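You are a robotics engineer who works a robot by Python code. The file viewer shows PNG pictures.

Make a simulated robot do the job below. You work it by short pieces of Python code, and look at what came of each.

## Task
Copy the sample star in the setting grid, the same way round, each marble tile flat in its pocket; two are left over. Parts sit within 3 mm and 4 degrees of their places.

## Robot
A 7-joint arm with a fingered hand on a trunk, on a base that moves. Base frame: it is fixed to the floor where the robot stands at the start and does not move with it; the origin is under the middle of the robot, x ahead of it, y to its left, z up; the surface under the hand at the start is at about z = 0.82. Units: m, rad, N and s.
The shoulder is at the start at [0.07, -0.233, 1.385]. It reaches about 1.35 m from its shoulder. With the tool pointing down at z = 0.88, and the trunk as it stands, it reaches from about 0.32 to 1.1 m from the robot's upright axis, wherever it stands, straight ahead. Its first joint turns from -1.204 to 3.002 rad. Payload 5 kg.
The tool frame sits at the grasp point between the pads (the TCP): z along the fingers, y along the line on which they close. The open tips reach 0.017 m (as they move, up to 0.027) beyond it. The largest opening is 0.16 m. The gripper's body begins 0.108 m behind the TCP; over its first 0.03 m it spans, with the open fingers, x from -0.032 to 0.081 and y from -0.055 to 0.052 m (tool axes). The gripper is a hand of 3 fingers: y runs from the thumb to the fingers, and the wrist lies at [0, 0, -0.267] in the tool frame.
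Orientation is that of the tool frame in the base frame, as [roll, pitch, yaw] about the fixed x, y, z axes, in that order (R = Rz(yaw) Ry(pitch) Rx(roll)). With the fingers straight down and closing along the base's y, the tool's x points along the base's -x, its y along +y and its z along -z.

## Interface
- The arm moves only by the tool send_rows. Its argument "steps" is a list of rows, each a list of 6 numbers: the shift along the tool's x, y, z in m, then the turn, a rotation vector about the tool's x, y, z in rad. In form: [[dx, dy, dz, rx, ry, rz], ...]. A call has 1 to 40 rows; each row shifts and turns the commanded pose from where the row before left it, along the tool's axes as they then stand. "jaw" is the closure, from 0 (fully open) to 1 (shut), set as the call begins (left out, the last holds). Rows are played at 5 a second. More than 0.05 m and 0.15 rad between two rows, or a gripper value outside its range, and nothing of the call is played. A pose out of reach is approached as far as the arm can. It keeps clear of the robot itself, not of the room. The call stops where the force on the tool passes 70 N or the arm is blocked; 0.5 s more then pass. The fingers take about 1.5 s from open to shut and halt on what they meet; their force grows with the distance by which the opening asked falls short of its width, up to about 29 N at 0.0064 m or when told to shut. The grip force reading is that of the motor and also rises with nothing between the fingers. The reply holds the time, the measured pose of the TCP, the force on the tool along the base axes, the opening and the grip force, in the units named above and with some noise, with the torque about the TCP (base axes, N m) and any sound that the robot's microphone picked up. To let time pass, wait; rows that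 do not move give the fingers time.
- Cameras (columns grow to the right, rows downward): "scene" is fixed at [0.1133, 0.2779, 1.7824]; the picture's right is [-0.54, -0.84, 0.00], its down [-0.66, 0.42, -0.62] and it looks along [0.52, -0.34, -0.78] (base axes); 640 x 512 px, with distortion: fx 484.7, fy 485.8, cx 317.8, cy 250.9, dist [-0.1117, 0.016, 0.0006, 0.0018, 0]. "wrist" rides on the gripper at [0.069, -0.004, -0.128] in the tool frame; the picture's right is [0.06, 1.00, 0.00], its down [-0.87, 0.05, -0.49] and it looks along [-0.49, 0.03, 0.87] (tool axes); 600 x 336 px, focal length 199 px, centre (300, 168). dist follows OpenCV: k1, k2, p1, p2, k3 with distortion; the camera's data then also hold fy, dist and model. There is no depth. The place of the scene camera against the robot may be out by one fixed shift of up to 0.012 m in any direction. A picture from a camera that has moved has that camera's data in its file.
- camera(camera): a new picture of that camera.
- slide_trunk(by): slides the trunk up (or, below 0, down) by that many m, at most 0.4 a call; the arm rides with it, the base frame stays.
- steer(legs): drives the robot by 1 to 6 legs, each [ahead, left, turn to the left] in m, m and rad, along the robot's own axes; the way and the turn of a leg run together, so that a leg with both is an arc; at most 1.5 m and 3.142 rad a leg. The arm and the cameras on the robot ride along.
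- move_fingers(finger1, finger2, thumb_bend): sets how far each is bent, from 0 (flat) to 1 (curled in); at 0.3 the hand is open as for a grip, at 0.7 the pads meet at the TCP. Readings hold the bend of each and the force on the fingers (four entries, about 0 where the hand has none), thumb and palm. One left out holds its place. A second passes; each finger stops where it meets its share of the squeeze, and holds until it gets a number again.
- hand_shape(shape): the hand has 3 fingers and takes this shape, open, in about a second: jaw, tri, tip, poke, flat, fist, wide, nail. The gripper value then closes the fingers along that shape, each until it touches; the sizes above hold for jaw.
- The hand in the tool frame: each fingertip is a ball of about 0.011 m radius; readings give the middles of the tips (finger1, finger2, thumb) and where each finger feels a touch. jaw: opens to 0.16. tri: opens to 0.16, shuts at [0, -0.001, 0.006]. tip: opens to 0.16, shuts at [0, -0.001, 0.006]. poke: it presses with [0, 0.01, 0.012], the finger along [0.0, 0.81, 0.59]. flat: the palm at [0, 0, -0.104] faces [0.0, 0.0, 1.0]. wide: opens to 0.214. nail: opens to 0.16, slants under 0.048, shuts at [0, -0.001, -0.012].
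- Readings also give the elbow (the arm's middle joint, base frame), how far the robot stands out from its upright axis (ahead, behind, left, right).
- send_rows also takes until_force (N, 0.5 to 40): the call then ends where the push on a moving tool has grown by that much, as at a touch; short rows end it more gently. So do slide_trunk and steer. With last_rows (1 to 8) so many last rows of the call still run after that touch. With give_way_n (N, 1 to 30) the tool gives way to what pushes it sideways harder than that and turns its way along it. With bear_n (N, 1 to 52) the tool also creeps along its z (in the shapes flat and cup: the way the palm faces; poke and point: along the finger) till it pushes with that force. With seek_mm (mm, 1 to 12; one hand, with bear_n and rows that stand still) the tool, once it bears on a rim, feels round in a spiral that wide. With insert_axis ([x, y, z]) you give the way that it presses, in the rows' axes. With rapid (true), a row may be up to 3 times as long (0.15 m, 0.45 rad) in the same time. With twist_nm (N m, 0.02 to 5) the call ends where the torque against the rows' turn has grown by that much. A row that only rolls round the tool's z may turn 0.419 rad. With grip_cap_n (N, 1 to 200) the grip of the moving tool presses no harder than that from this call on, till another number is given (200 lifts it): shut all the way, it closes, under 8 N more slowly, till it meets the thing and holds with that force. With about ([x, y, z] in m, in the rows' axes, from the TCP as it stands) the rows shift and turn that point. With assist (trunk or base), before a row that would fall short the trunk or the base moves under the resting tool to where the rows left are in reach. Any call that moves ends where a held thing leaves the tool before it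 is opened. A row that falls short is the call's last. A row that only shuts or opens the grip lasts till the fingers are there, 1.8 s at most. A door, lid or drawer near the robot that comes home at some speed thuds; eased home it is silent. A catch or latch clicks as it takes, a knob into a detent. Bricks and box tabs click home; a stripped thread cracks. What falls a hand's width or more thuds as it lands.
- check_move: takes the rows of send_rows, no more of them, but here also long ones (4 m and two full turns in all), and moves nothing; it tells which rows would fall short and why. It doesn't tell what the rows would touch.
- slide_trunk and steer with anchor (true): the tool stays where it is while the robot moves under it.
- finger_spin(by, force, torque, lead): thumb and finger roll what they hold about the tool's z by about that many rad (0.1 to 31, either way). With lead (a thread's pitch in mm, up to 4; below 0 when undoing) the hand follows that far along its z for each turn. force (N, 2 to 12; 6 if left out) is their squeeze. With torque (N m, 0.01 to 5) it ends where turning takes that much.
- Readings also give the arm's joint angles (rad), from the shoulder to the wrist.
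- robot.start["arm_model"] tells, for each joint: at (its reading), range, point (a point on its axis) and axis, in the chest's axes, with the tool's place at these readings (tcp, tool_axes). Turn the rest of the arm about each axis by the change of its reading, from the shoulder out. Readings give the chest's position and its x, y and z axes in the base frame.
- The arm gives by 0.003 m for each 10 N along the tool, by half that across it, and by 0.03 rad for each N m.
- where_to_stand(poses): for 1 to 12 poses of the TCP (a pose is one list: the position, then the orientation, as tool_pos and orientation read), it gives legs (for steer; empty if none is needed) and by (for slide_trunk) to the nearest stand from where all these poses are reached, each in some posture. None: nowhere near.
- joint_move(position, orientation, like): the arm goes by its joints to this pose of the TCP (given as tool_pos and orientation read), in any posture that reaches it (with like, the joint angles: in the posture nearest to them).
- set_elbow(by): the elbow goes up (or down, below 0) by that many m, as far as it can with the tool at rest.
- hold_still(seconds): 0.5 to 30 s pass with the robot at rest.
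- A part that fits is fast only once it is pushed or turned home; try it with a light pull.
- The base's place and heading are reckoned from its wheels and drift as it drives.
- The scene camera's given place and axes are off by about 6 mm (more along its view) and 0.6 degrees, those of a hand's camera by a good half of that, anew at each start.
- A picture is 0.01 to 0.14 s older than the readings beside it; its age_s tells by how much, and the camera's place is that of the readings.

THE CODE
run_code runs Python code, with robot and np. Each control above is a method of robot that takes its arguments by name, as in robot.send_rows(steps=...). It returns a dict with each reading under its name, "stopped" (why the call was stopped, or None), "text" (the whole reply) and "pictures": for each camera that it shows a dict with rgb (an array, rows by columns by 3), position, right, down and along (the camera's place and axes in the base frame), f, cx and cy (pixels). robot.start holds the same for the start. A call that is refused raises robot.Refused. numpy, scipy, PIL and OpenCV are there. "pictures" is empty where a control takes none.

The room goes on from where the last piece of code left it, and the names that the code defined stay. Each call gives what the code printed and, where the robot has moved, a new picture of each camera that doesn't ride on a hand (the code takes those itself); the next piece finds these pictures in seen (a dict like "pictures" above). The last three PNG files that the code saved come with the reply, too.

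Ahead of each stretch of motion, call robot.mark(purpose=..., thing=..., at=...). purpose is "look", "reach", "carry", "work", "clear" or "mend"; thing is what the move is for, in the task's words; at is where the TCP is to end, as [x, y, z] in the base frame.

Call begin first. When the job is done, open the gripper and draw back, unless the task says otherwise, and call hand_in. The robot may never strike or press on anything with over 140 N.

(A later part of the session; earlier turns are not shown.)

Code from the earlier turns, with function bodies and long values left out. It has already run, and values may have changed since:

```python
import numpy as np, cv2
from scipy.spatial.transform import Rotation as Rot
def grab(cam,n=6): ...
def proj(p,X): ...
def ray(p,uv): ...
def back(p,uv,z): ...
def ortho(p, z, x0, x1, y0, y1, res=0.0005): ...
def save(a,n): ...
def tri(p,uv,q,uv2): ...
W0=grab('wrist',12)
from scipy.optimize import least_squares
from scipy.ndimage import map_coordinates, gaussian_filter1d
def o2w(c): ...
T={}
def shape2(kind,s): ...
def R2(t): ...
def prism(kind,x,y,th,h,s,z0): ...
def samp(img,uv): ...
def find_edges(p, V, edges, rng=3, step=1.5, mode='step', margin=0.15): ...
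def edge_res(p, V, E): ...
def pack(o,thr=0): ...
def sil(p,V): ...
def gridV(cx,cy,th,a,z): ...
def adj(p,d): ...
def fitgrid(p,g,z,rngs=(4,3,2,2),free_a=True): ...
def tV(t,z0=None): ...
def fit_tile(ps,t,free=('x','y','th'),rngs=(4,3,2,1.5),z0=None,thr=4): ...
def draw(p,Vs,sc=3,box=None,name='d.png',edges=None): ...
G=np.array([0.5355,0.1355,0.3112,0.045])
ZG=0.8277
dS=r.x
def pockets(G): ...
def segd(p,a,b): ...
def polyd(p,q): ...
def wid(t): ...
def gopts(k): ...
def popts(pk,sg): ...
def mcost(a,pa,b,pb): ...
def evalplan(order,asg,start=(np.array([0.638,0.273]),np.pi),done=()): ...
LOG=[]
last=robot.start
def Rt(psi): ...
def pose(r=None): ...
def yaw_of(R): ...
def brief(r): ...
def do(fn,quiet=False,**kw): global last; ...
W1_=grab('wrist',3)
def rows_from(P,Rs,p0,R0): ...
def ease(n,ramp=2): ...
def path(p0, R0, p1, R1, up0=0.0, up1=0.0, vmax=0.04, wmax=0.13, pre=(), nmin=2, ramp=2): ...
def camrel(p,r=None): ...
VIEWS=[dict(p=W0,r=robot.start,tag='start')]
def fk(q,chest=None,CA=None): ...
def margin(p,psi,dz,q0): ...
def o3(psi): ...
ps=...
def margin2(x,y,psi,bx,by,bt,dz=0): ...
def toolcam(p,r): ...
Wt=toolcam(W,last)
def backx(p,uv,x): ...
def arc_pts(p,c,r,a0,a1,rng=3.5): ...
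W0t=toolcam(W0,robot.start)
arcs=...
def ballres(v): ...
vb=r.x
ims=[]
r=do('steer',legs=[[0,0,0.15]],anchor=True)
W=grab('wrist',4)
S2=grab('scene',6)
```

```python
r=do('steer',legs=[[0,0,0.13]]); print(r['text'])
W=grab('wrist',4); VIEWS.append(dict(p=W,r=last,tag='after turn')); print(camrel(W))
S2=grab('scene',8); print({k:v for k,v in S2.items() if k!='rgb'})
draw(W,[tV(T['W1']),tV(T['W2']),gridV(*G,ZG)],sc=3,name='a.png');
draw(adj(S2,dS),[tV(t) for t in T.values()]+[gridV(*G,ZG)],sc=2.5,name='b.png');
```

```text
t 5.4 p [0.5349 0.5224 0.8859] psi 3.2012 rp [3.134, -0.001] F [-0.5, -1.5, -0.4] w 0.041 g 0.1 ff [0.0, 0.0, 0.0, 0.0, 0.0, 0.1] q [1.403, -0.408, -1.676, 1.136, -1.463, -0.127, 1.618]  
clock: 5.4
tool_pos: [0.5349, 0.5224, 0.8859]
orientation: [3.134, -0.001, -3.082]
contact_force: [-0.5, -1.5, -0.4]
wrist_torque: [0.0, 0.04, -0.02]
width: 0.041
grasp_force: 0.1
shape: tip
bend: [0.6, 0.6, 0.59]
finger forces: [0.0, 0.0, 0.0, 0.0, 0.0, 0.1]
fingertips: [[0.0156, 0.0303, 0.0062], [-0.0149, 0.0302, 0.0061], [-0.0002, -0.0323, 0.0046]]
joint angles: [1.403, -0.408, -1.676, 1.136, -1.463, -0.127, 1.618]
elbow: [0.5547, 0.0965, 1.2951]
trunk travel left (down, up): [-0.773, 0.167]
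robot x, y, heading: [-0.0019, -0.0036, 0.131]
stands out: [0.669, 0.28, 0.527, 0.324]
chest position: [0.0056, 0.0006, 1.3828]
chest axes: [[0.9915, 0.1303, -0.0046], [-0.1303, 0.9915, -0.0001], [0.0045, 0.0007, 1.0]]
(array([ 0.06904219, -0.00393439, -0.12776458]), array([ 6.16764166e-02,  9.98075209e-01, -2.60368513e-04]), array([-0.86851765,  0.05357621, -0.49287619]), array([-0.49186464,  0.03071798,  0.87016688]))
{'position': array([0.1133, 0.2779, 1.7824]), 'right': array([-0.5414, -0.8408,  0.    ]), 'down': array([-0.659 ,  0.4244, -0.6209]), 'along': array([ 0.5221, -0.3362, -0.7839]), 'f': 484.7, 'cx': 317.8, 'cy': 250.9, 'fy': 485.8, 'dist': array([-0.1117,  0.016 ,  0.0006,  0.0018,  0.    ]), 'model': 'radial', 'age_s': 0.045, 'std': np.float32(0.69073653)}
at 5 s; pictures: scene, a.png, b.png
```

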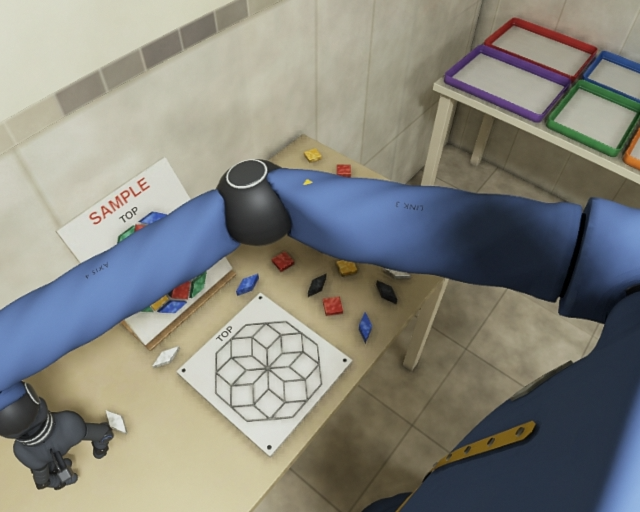

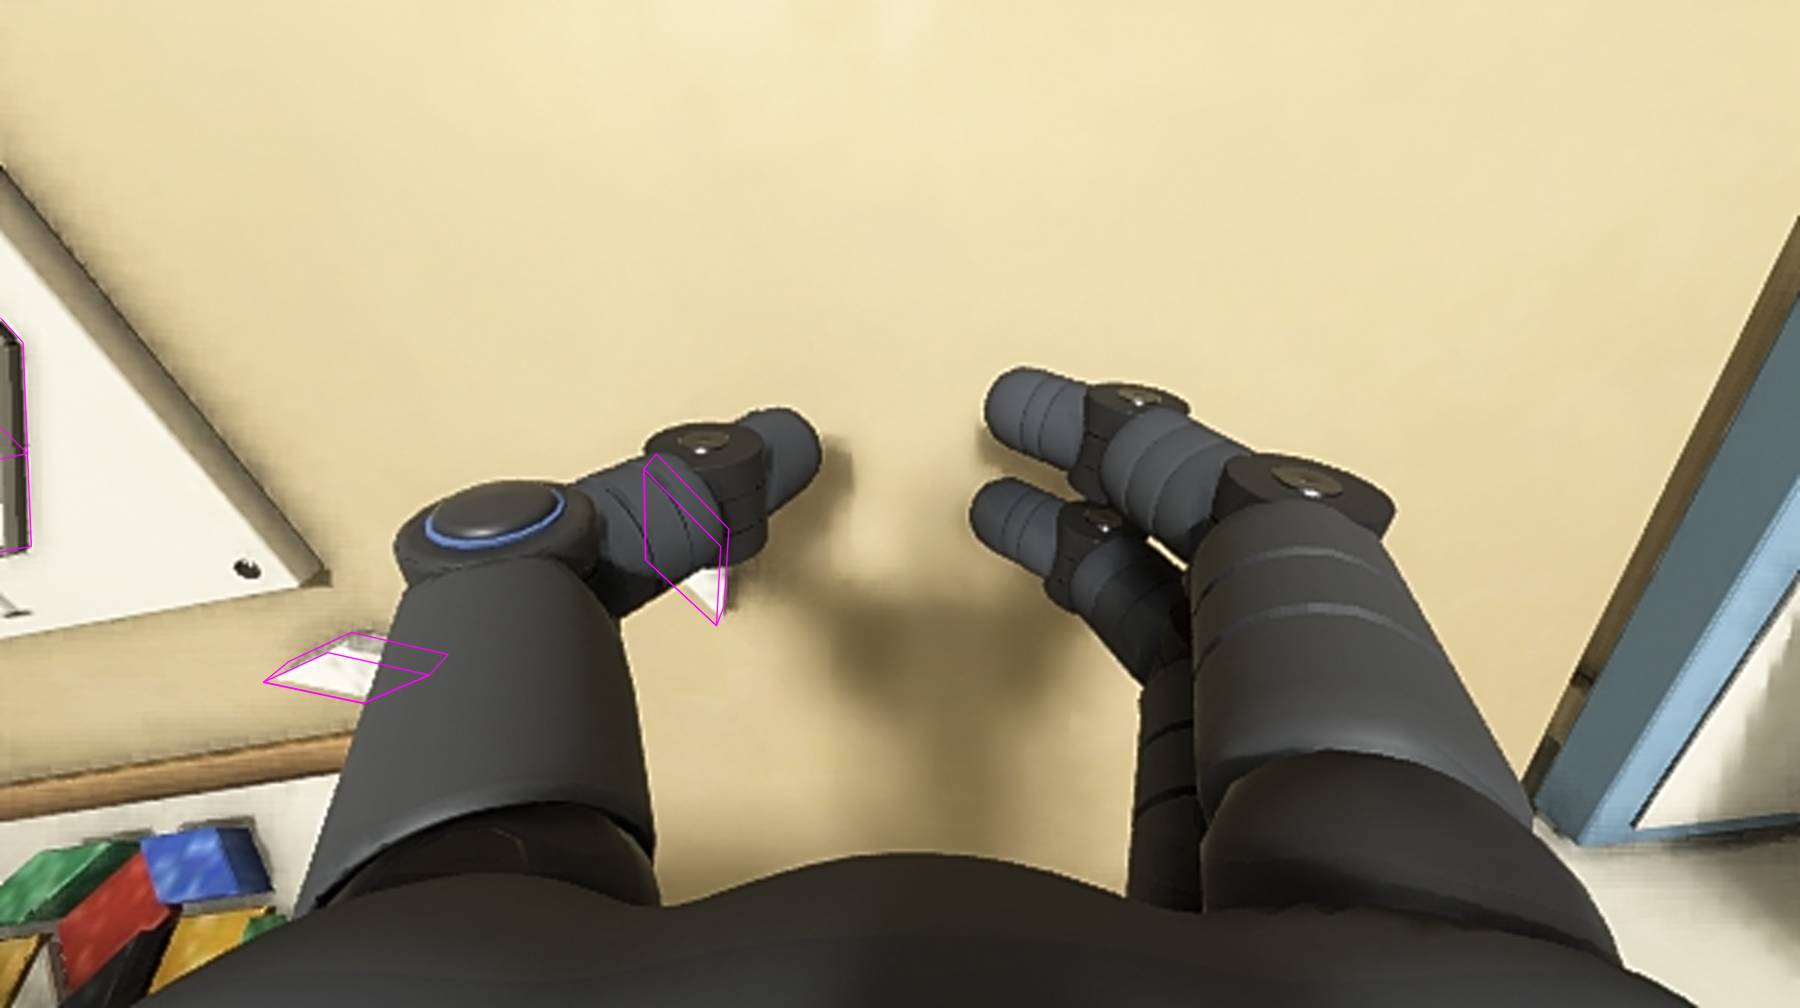

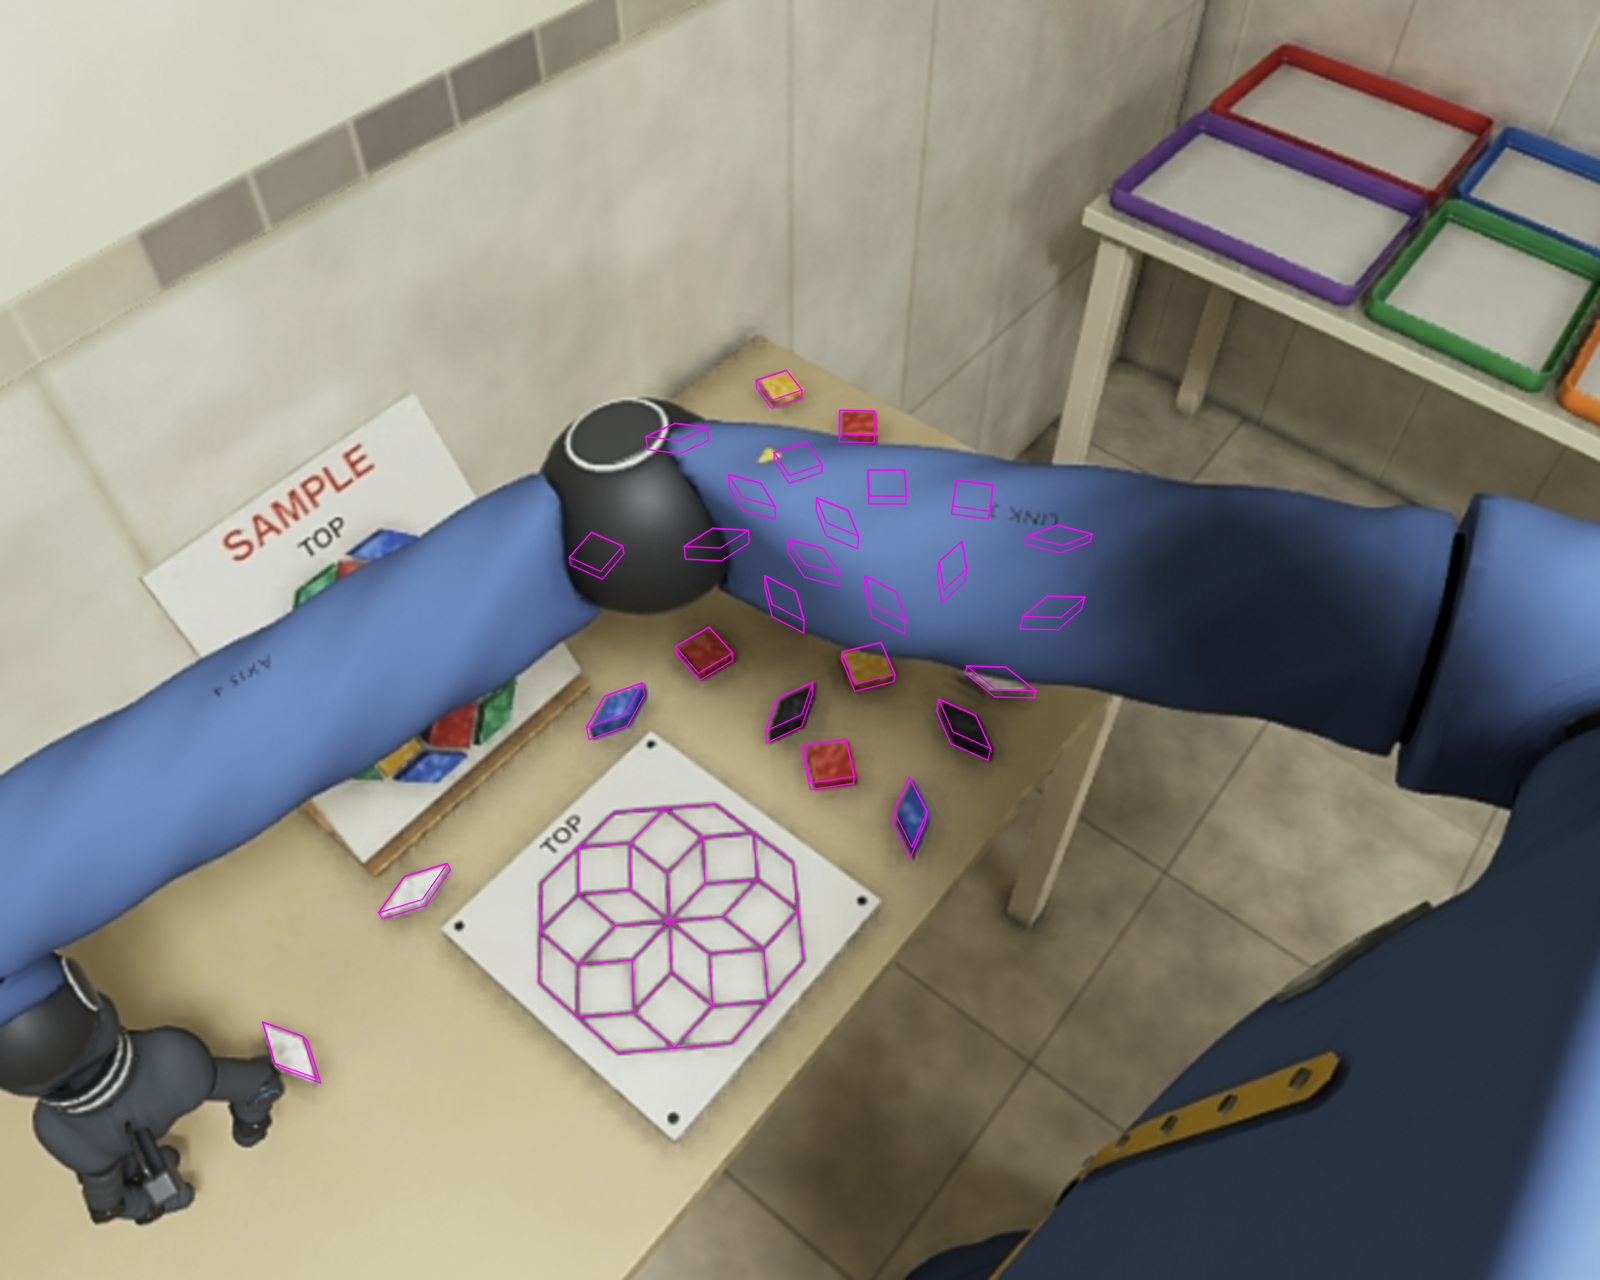

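```python
for i in range(3):
    q=robot.camera(camera='wrist')['pictures']['wrist']; print(q['position'],q['right'],q['along'])
cr=[camrel(v['p'],v['r']) for v in VIEWS]+[camrel(W1_,LOG[0][2])]
tN=np.mean([c[0] for c in cr],0); RN=Rot.from_matrix([np.stack(c[1:],1) for c in cr]).mean().as_matrix(); print(tN,RN)
DW=vb[:6].copy()
def toolpose(p):
    Rc=Rot.from_matrix(np.stack([p['right'],p['down'],p['along']],1)).as_matrix(); R=Rc@RN.T
    return p['position']-R@tN,R
def fix(p,d=None):
    d=DW if d is None else d
    P,R=toolpose(p); q=dict(p); Rc=R@Rot.from_rotvec(d[3:6]).as_matrix()@RN
    q['position']=P+R@(tN+d[:3]); q['right'],q['down'],q['along']=Rc.T
    return q
for z in (0.830,0.833,0.836): print(z,fitgrid(fix(W0),[0.540,0.136,0.311,0.045],z))
# top face of W1 in two views
def fit_top(ps,t,z,free=('x','y','th','s','z'),rngs=(5,3,2,1.5)):
    t=dict(t); t['z']=z
    V=lambda u:prism(u['kind'],u['x'],u['y'],u['th'],0,u['s'],u['z'])[:4]
    for rng in rngs:
        Es=[pack(find_edges(p,V(t),[(0,1),(1,2),(2,3),(3,0)],rng=rng,step=1.0),4) for p in ps]
        def f(v):
            u=dict(t); u.update(zip(free,v)); return np.concatenate([edge_res(p,V(u),E) for p,E in zip(ps,Es) if len(E[0])])
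        r=least_squares(f,[t[k] for k in free],loss='cauchy',f_scale=0.4,x_scale=[0.03 if k=='th' else 0.001 for k in free]); t.update(zip(free,r.x))
    t['res']=np.median(abs(r.fun)); return t
t=dict(T['W1']); t['x']+=0.005; t['y']+=0.001
a=fit_top([fix(W0),fix(VIEWS[1]['p'])],t,0.835); print(a)
Wh=fix(VIEWS[1]['p'])
draw(Wh,[prism('r',a['x'],a['y'],a['th'],0.012,a['s'],a['z']-0.012)],sc=10,box=(260,80,350,180),name='a.png')
save(cv2.resize(Wh['rgb'][0:230,0:190],None,fx=6,fy=6,interpolation=cv2.INTER_CUBIC),'b.png')
save(cv2.resize(W['rgb'][90:336,0:160],None,fx=6,fy=6,interpolation=cv2.INTER_CUBIC),'c.png')
```

```text
[0.4664 0.5134 1.0137] [-0.121   0.9926  0.0079] [ 0.4879  0.0665 -0.8704]
[0.4664 0.5134 1.0137] [-0.121   0.9926  0.0079] [ 0.4879  0.0665 -0.8704]
[0.4664 0.5134 1.0137] [-0.121   0.9926  0.0079] [ 0.4879  0.0665 -0.8704]
[ 0.06947665 -0.00407021 -0.12726492] [[ 6.16096194e-02 -8.68781742e-01 -4.91347677e-01]
 [ 9.98100062e-01  5.32708389e-02  3.09594070e-02]
 [-7.22464610e-04 -4.92321544e-01  8.70413106e-01]]
0.83 (array([0.53953469, 0.13481792, 0.31439654, 0.04539845]), np.float64(0.0772319913770968), 399)
0.833 (array([0.53976823, 0.13574342, 0.31439654, 0.04508364]), np.float64(0.07723213031740747), 399)
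0.836 (array([0.54000178, 0.13666892, 0.31439654, 0.04476883]), np.float64(0.07723203971176569), 399)
{'kind': 'r', 'x': np.float64(0.6017203308186087), 'y': np.float64(0.45379522866196575), 'th': np.float64(-2.835286057749421), 'h': 0.012, 's': np.float64(0.0378050127249343), 'res': np.float64(0.1674309230435837), 'n': 41, 'z': np.float64(0.8308422074198333)}
at 5 s; pictures: a.png, b.png, c.png
```

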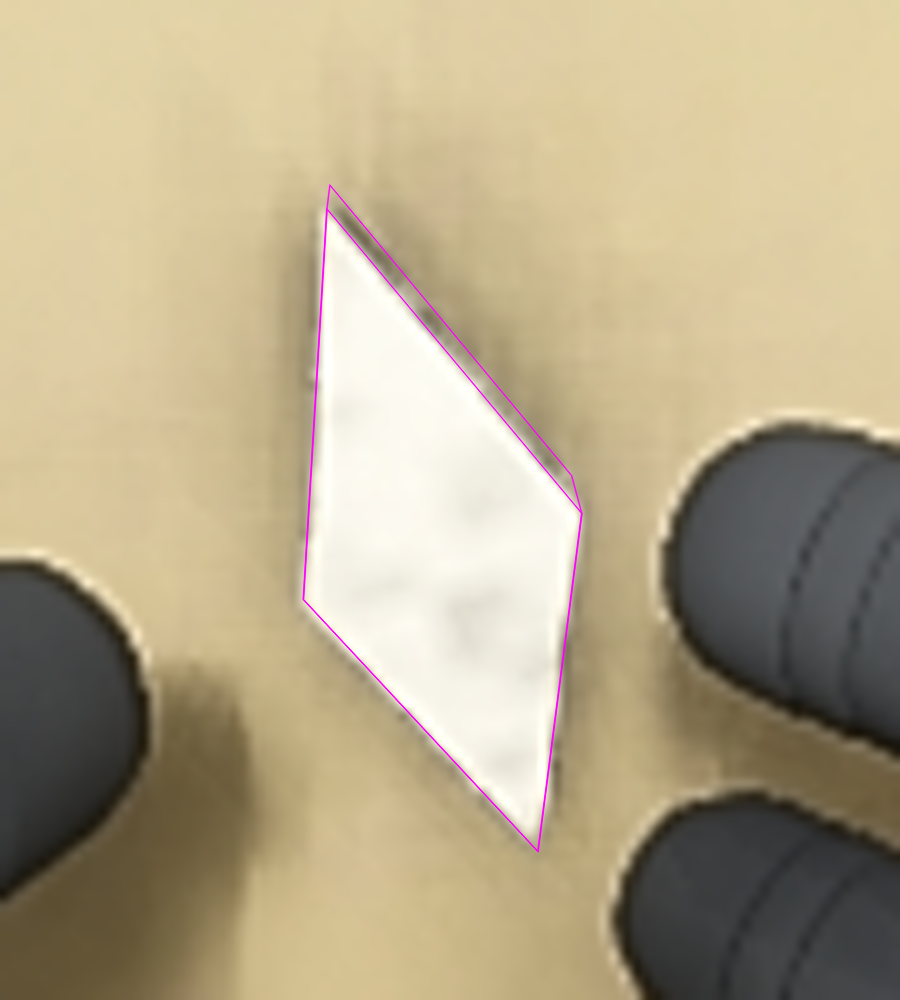

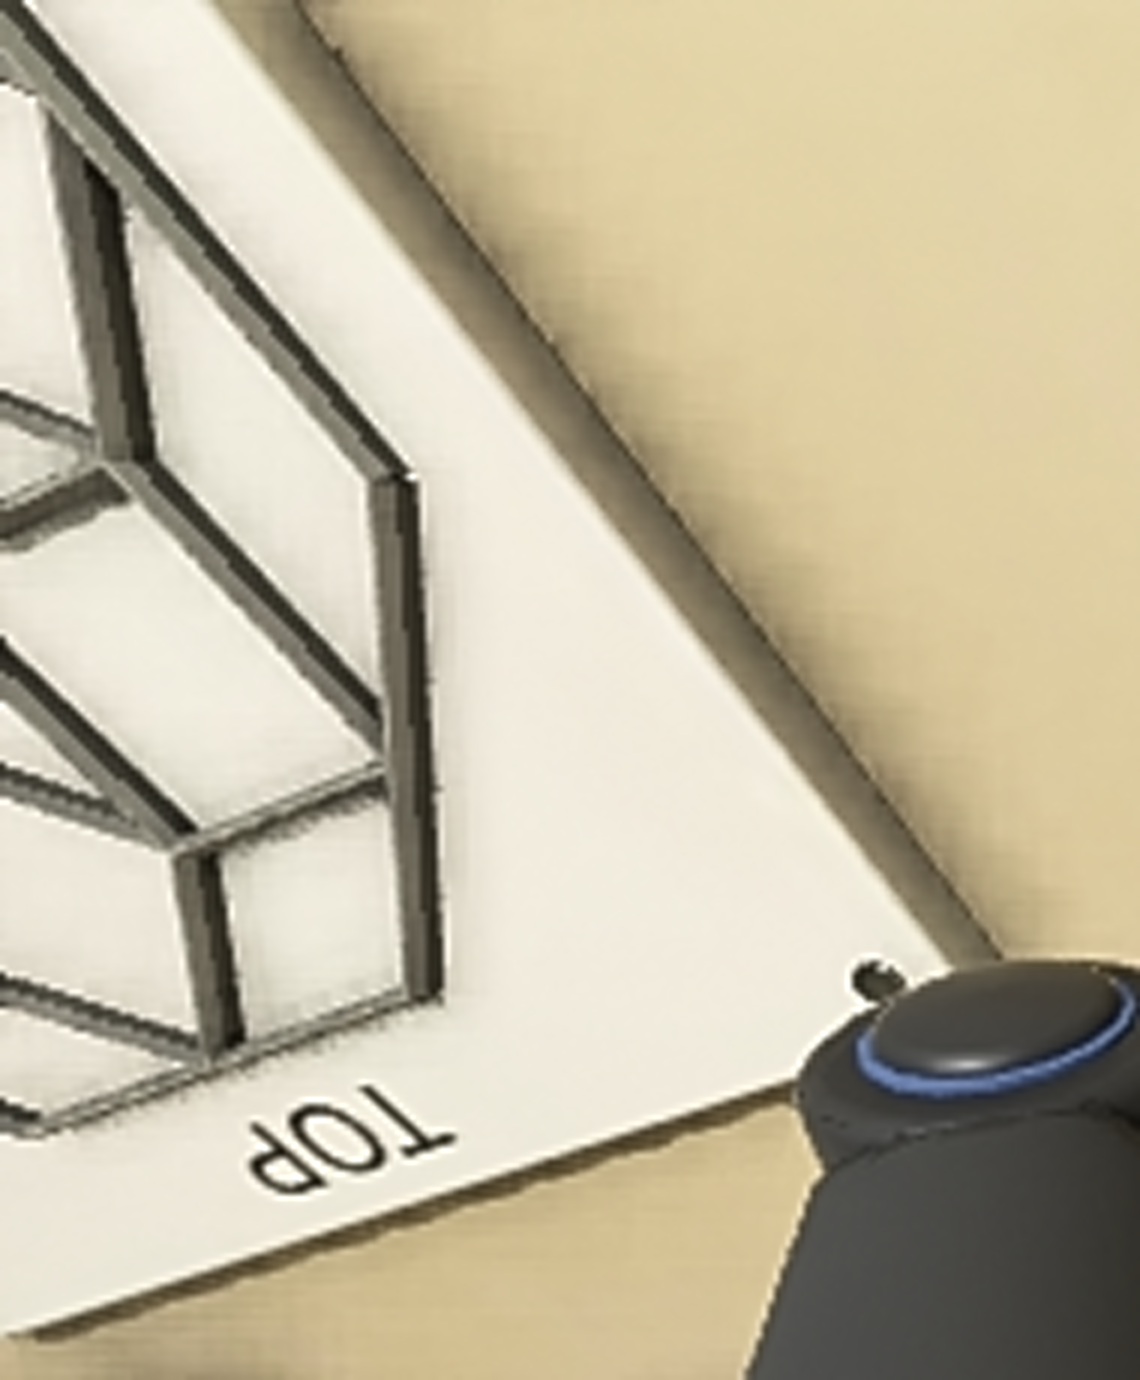

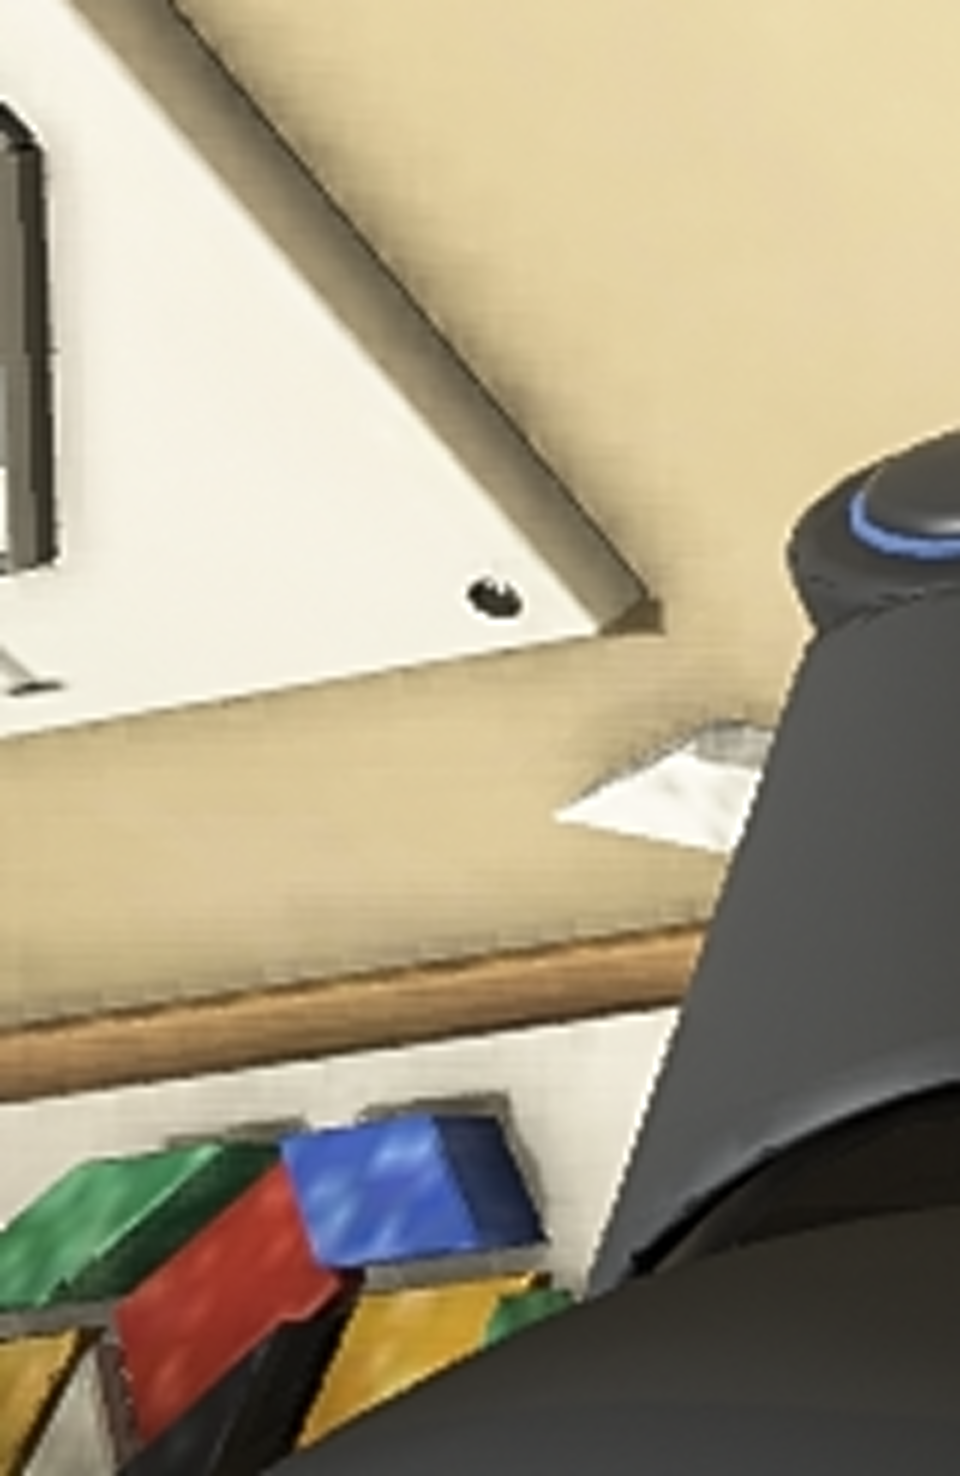

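```python
def nomcam(p):
    q=dict(p); q['position']=tN.copy(); q['right'],q['down'],q['along']=RN.T; return q
def tiparcs(p,tips,d):
    c=adj(nomcam(p),d); o=[]
    for i,(a0,a1,rad) in enumerate([(135,275,0.0105),(140,280,0.0105),(-110,45,0.012)]):
        X=np.array(tips[i]); uv=proj(c,X); o.append((nomcam(p),tips,i,arc_pts(p,uv,rad/np.linalg.norm(X-c['position'])*199*1.02,a0,a1,3)))
    return o
arcs=tiparcs(VIEWS[2]['p'],VIEWS[2]['r']['fingertips'],DW)+[(nomcam(W0),)+a[1:] for a in arcs[3:]]
r=least_squares(lambda v:np.r_[np.concatenate(ballres(v))/0.0003/3,v[:3]/0.01,v[3:6]/0.006],[0,0,0,0,0,0,0.0095,0.011],loss='soft_l1'); vb=r.x
print(vb.round(4),[(np.mean(x)*1000).round(2) for x in ballres(vb)],[(np.std(x)*1000).round(2) for x in ballres(vb)])
DW=vb[:6].copy()
a=fit_top([fix(W0),fix(VIEWS[2]['p'])],a,0.831); print(a)
T['W1'].update(x=a['x'],y=a['y'],th=a['th'])
def tcp_for(c,psi,off):
    return np.array(c[:2])-(Rt(psi)@np.array([off[0],off[1],0]))[:2]
psi=a['th']+2*np.pi
tgt=np.r_[tcp_for([a['x'],a['y']],psi,(0,0.0024)),0.866]
p0,R0=pose()
rows=path(p0,R0,tgt,Rt(psi),0,0.02,vmax=0.03)
print(len(rows),robot.check_move(steps=rows+[[0,0,0.032,0,0,0]])['text'])
r=do('send_rows',steps=rows); print('err',pose()[0]-tgt,yaw_of(pose()[1])-psi)
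W=grab('wrist',3); VIEWS.append(dict(p=W,r=last,tag='W1 hover3')); print(toolpose(W)[0]-pose()[0],Rot.from_matrix(toolpose(W)[1]@Rt(psi).T).as_rotvec(),last['fingertips'])
b=fit_top([fix(W)],a,a['z'],free=('x','y','th')); print(b); print(fit_top([fix(W)],b,a['z'],free=('x','y','th','z')))
draw(fix(W),[prism('r',b['x'],b['y'],b['th'],0.011,b['s'],b['z']-0.011)],sc=3,name='a.png');
```

```text
[-0.0041  0.0005 -0.0057  0.0026 -0.0019 -0.0008  0.0104  0.012 ] [np.float64(0.07), np.float64(0.12), np.float64(0.11), np.float64(-0.19), np.float64(-0.01), np.float64(-0.11)] [np.float64(0.18), np.float64(0.16), np.float64(0.33), np.float64(0.18), np.float64(0.12), np.float64(0.19)]
{'kind': 'r', 'x': np.float64(0.6031166109615368), 'y': np.float64(0.4538090336548502), 'th': np.float64(-2.8393770870171875), 'h': 0.012, 's': np.float64(0.03864157441674267), 'res': np.float64(0.17052606706915913), 'n': 41, 'z': np.float64(0.8262297985894916)}
6 every row is in reach
fingertips at the last pose, as now bent (base frame): [[0.579, 0.476, 0.829], [0.608, 0.485, 0.829], [0.612, 0.421, 0.831]]
t 7.8 p [0.6015 0.452  0.8661] psi 3.4432 rp [-3.139, 0.0] F [0.3, 1.2, -0.2] w 0.041 g 0.1 ff [0.0, 0.0, 0.0, 0.1, 0.0, 0.0] q [1.569, -0.309, -1.937, 1.26, -1.222, 0.103, 1.417]  
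err [-2.33093758e-03  4.82196906e-04  1.00000000e-04] -0.0006229129828123625
[ 0.0016761  -0.00121327 -0.00042571] [-0.00365224 -0.00043058 -0.00019746] [[0.0156, 0.0303, 0.0062], [-0.0149, 0.0302, 0.0061], [-0.0002, -0.0323, 0.0046]]
{'kind': 'r', 'x': np.float64(0.6033771599080597), 'y': np.float64(0.45269383550295683), 'th': np.float64(-2.842202125876049), 'h': 0.012, 's': np.float64(0.03864157441674267), 'res': np.float64(0.11150944596406588), 'n': 41, 'z': np.float64(0.8262297985894916)}
{'kind': 'r', 'x': np.float64(0.6033965160822096), 'y': np.float64(0.4527011235882942), 'th': np.float64(-2.842197310253113), 'h': 0.012, 's': np.float64(0.03864157441674267), 'res': np.float64(0.11265384450704069), 'n': 41, 'z': np.float64(0.8261695716691398)}
at 8 s; pictures: scene, a.png
```

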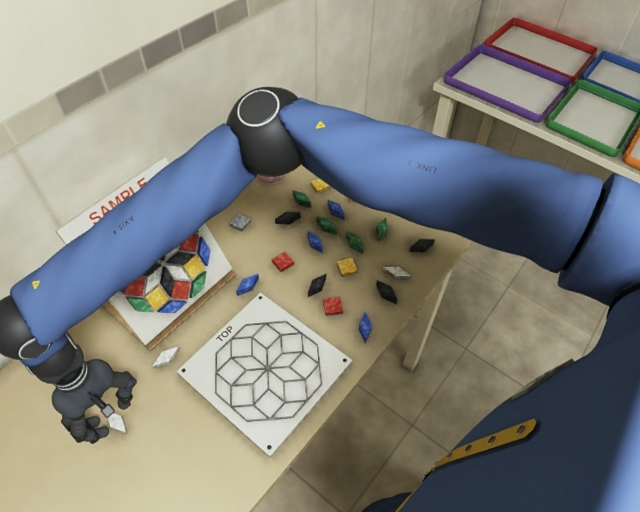

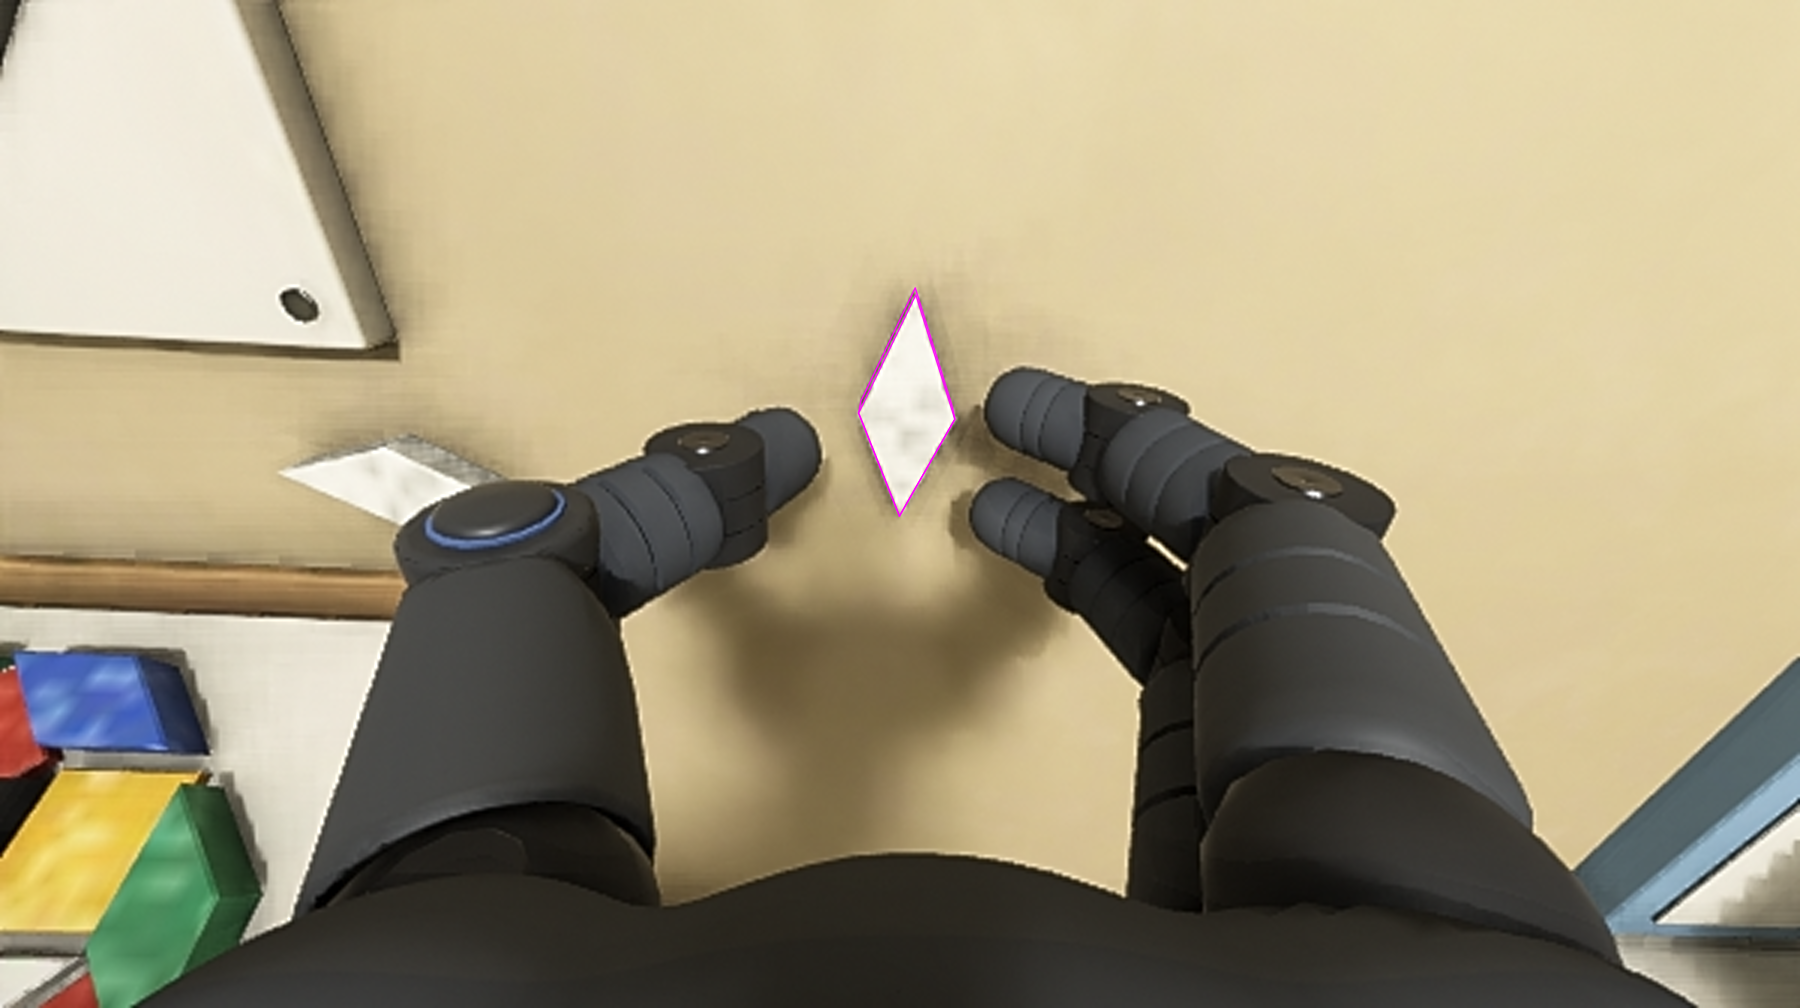

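```python
def grabw(n=3):
    prev=None
    for i in range(8):
        q=robot.camera(camera='wrist')['pictures']['wrist']; v=np.r_[q['position'],q['right']*0.2,q['along']*0.2]
        if prev is not None and abs(v-prev).max()<0.00012: break
        prev=v
    p=grab('wrist',n); p['tries']=i; return p
W=grabw(); VIEWS[-1]['p']=W; print(W['tries'],toolpose(W)[0],pose()[0],Rot.from_matrix(toolpose(W)[1]@Rt(psi).T).as_rotvec())
b=fit_top([fix(W)],dict(b,s=0.038),0.829,free=('x','y','th','z')); print(b)
p0,R0=toolpose(W); psi=b['th']+2*np.pi
tgt=np.r_[tcp_for([b['x'],b['y']],psi,(0,0.0024)),0.845]
rows=path(p0,R0,tgt,Rt(psi),vmax=0.006,ramp=1)+[[0,0,0.001,0,0,0]]*16
r=do('send_rows',steps=rows,until_force=2.5); print(r['text'])
W=grabw(); VIEWS.append(dict(p=W,r=last,tag='W1 down')); print(toolpose(W)[0],tgt,Rot.from_matrix(toolpose(W)[1]@Rt(psi).T).as_rotvec())
c=fit_top([fix(W)],b,b['z'],free=('x','y','th','z')); print(c)
draw(fix(W),[prism('r',c['x'],c['y'],c['th'],0.011,c['s'],c['z']-0.011)],sc=6,box=(180,60,420,220),name='a.png');
```

```text
1 [0.6031761  0.45078673 0.86567429] [0.6015 0.452  0.8661] [-0.00365224 -0.00043058 -0.00019746]
{'kind': 'r', 'x': np.float64(0.6023523419011999), 'y': np.float64(0.4522903083276836), 'th': np.float64(-2.842297232613345), 'h': 0.012, 's': 0.038, 'res': np.float64(0.1141738232624383), 'n': 41, 'z': np.float64(0.8290713040570917)}
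t 11.2 p [0.6028 0.451  0.8381] psi 3.4432 rp [-3.141, 0.0] F [-0.3, 0.4, 0.4] w 0.0416 g 0.0 ff [0.4, 0.4, 0.0, 0.0, 0.0, 0.0] q [1.532, -0.314, -1.958, 1.236, -1.203, 0.08, 1.401] STOP stopped in row 15: the force on the tool changed by as much as was asked; the commanded pose now lies on the row's line, as far along as the tool got
clock: 11.2
tool_pos: [0.6028, 0.451, 0.8381]
orientation: [-3.141, 0.0, -2.84]
contact_force: [-0.3, 0.4, 0.4]
wrist_torque: [0.02, -0.03, -0.02]
width: 0.0416
grasp_force: 0.0
shape: tip
bend: [0.6, 0.6, 0.59]
finger forces: [0.4, 0.4, 0.0, 0.0, 0.0, 0.0]
fingertips: [[0.0156, 0.0303, 0.0062], [-0.0149, 0.0302, 0.0061], [-0.0002, -0.0323, 0.0046]]
touch: [[0.0156, 0.0293, 0.0178], [-0.0146, 0.029, 0.0187], -]
joint angles: [1.532, -0.314, -1.958, 1.236, -1.203, 0.08, 1.401]
elbow: [0.5897, 0.0494, 1.3522]
joints allow a turn about the tool's z of: [1.745, -4.538]
trunk travel left (down, up): [-0.776, 0.164]
robot x, y, heading: [-0.0019, -0.0036, 0.129]
stands out: [0.704, 0.28, 0.45, 0.32]
chest position: [0.0065, 0.0012, 1.3853]
chest axes: [[0.9915, 0.1297, -0.0048], [-0.1297, 0.9916, -0.0002], [0.0047, 0.0008, 1.0]]
stopped in row 15: the force on the tool changed by as much as was asked; the commanded pose now lies on the row's line, as far along as the tool got
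[0.60236485 0.44936831 0.83935187] [0.60305997 0.449997   0.845     ] [-0.00192631  0.00055833  0.0021388 ]
{'kind': 'r', 'x': np.float64(0.6015700519651158), 'y': np.float64(0.4520464907869777), 'th': np.float64(-2.837149487053929), 'h': 0.012, 's': 0.038, 'res': np.float64(0.11729467559120732), 'n': 41, 'z': np.float64(0.8314763695385532)}
at 11 s; pictures: scene, a.png
```

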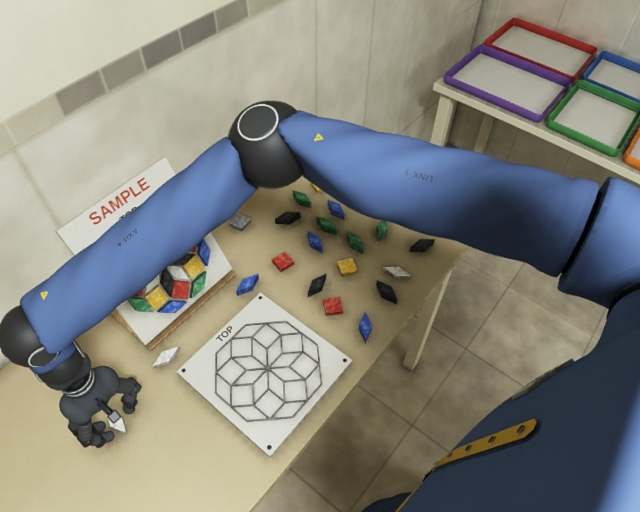

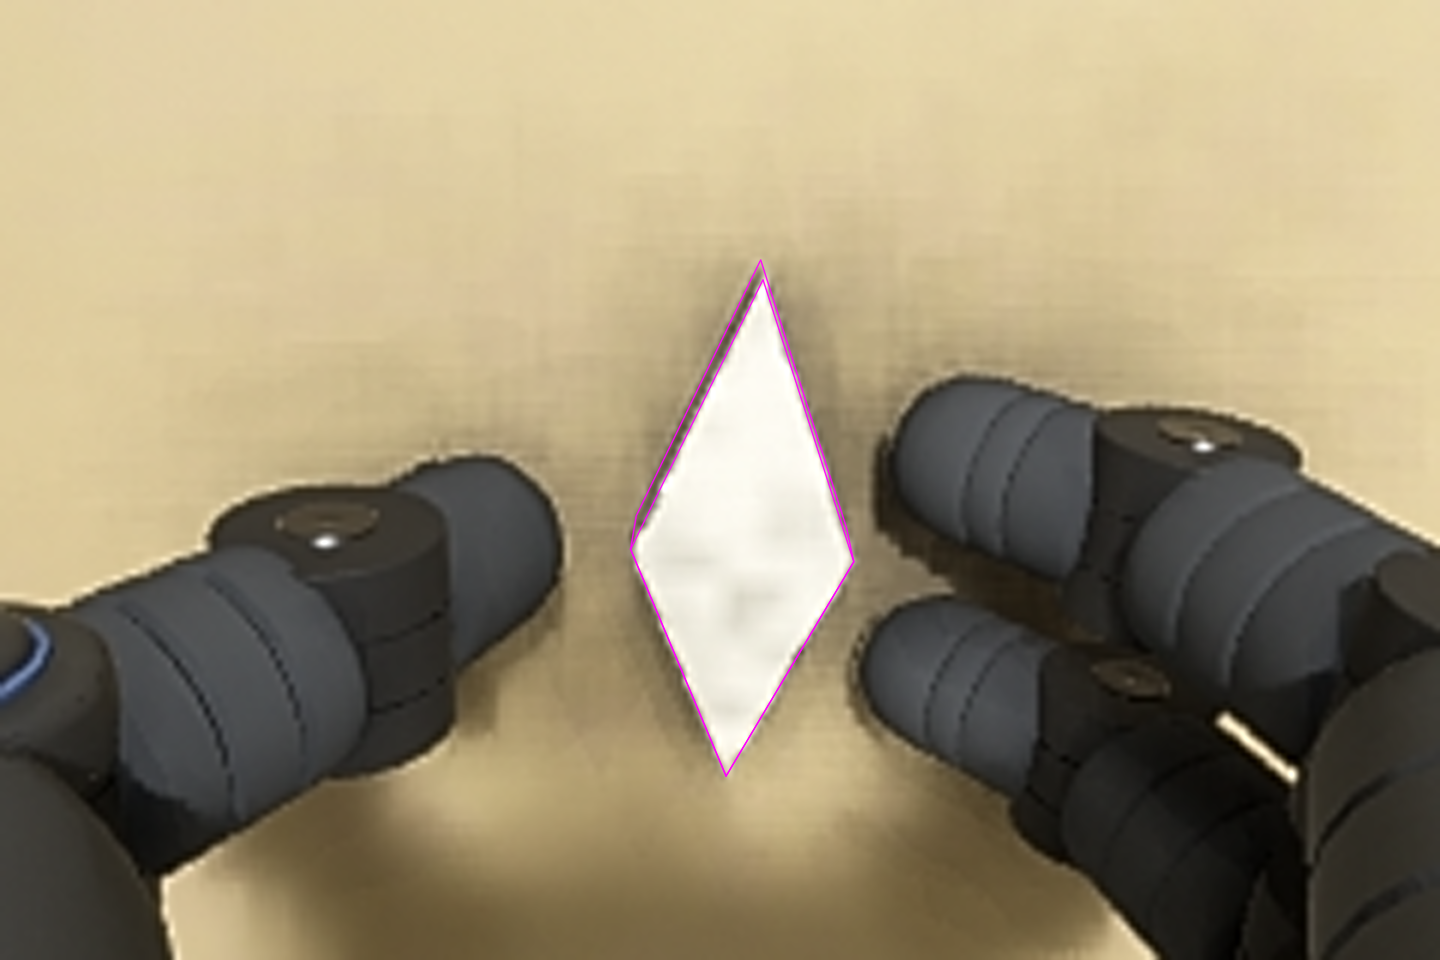

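```python
def inhand(p,kind,h,s,v0,free=(0,1,2,5),rngs=(4,2.5,1.5,1.5),topface=False,tips=None,prior=(0.003,0.003,0.002,0.03,0.03,0.1)):
    # v: tile's top centre in the tool frame and its turn (rotvec about tool axes); tool z points down
    c=adj(nomcam(p),DW); v=np.array(v0,float); free=list(free); v0=v.copy(); prior=np.array(prior)
    q=shape2(kind,s); L=np.vstack([np.c_[q,np.zeros(4)],np.c_[q,np.full(4,h)]])
    V=lambda v:L@Rot.from_rotvec(v[3:]).as_matrix().T+v[:3]
    for rng in rngs:
        ed=[(0,1),(1,2),(2,3),(3,0)] if topface else sil(c,V(v))
        o=find_edges(c,V(v),ed,rng=rng,step=1.0,margin=0.08)
        if tips is not None:
            for X,rad in zip(np.array(tips),(0.0105,0.0105,0.012)):
                u=proj(c,X); rp=rad/np.linalg.norm(X-c['position'])*199*1.03+2.5
                o=[e for e in o if np.linalg.norm(e[2]-u)>rp]
        E=pack(o,3)
        def f(x):
            u=v.copy(); u[free]=x; return np.r_[edge_res(c,V(u),E),(x-v0[free])/prior[free]*0.3]
        r=least_squares(f,v[free],loss='cauchy',f_scale=0.4,x_scale=np.array([.001,.001,.001,.03,.03,.03])[free]); v[free]=r.x
    return v,np.median(abs(r.fun)),len(r.fun),c,V(v)
def fmt(v): return 'xyz %s rot %s'%(np.round(v[:3]*1000,2),np.round(np.degrees(v[3:]),2))
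r=do('send_rows',steps=[[0,0,0,0,0,0]],jaw=1.0,grip_cap_n=8); print(r['text'])
W=grabw(); print(toolpose(W)[0])
v,res,n,c_,V=inhand(W,'r',0.01,0.038,[0,0.0024,0.008,0,0,0],topface=True,tips=last['fingertips']); print(fmt(v),res,n)
v2,res,n,c_,V=inhand(W,'r',0.01,0.038,v,free=range(6),topface=True,tips=last['fingertips']); print(fmt(v2),res,n)
draw(c_,[V],sc=8,box=(220,80,400,200),name='a.png');
```

```text
t 12.9 p [0.6021 0.4531 0.8385] psi 3.4432 rp [-3.139, 0.0] F [-0.1, 0.5, 0.3] w 0.0196 g 7.5 ff [4.3, 3.4, 0.0, 0.1, 7.1, 0.0] q [1.532, -0.316, -1.958, 1.234, -1.204, 0.082, 1.401]  
clock: 12.9
tool_pos: [0.6021, 0.4531, 0.8385]
orientation: [-3.139, 0.0, -2.84]
contact_force: [-0.1, 0.5, 0.3]
mean force: [0.17, -0.18, 1.41]
wrist_torque: [0.01, 0.02, -0.01]
width: 0.0196
grasp_force: 7.5
shape: tip
bend: [0.66, 0.66, 0.65]
finger forces: [4.3, 3.4, 0.0, 0.1, 7.1, 0.0]
fingertips: [[0.0149, 0.0186, 0.0052], [-0.0141, 0.0193, 0.0056], [0.0005, -0.0224, 0.0052]]
touch: [[0.0124, 0.0115, 0.0078], [-0.0119, 0.0107, 0.0067], [0.0004, -0.0139, 0.0078]]
joint angles: [1.532, -0.316, -1.958, 1.234, -1.204, 0.082, 1.401]
elbow: [0.5895, 0.0499, 1.3505]
joints allow a turn about the tool's z of: [1.745, -4.538]
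trunk travel left (down, up): [-0.776, 0.164]
robot x, y, heading: [-0.0019, -0.0036, 0.131]
stands out: [0.704, 0.28, 0.444, 0.32]
chest position: [0.0064, 0.0013, 1.3853]
chest axes: [[0.9915, 0.1297, -0.0048], [-0.1297, 0.9916, -0.0003], [0.0047, 0.0009, 1.0]]
[0.60263919 0.45209528 0.83937386]
xyz [0.82 2.07 7.05] rot [ 0.    0.   -0.16] 0.10486297176888157 99
xyz [0.88 2.1  7.27] rot [ 5.31 -0.57 -0.24] 0.0720164968624961 103
at 13 s; pictures: scene, a.png
```

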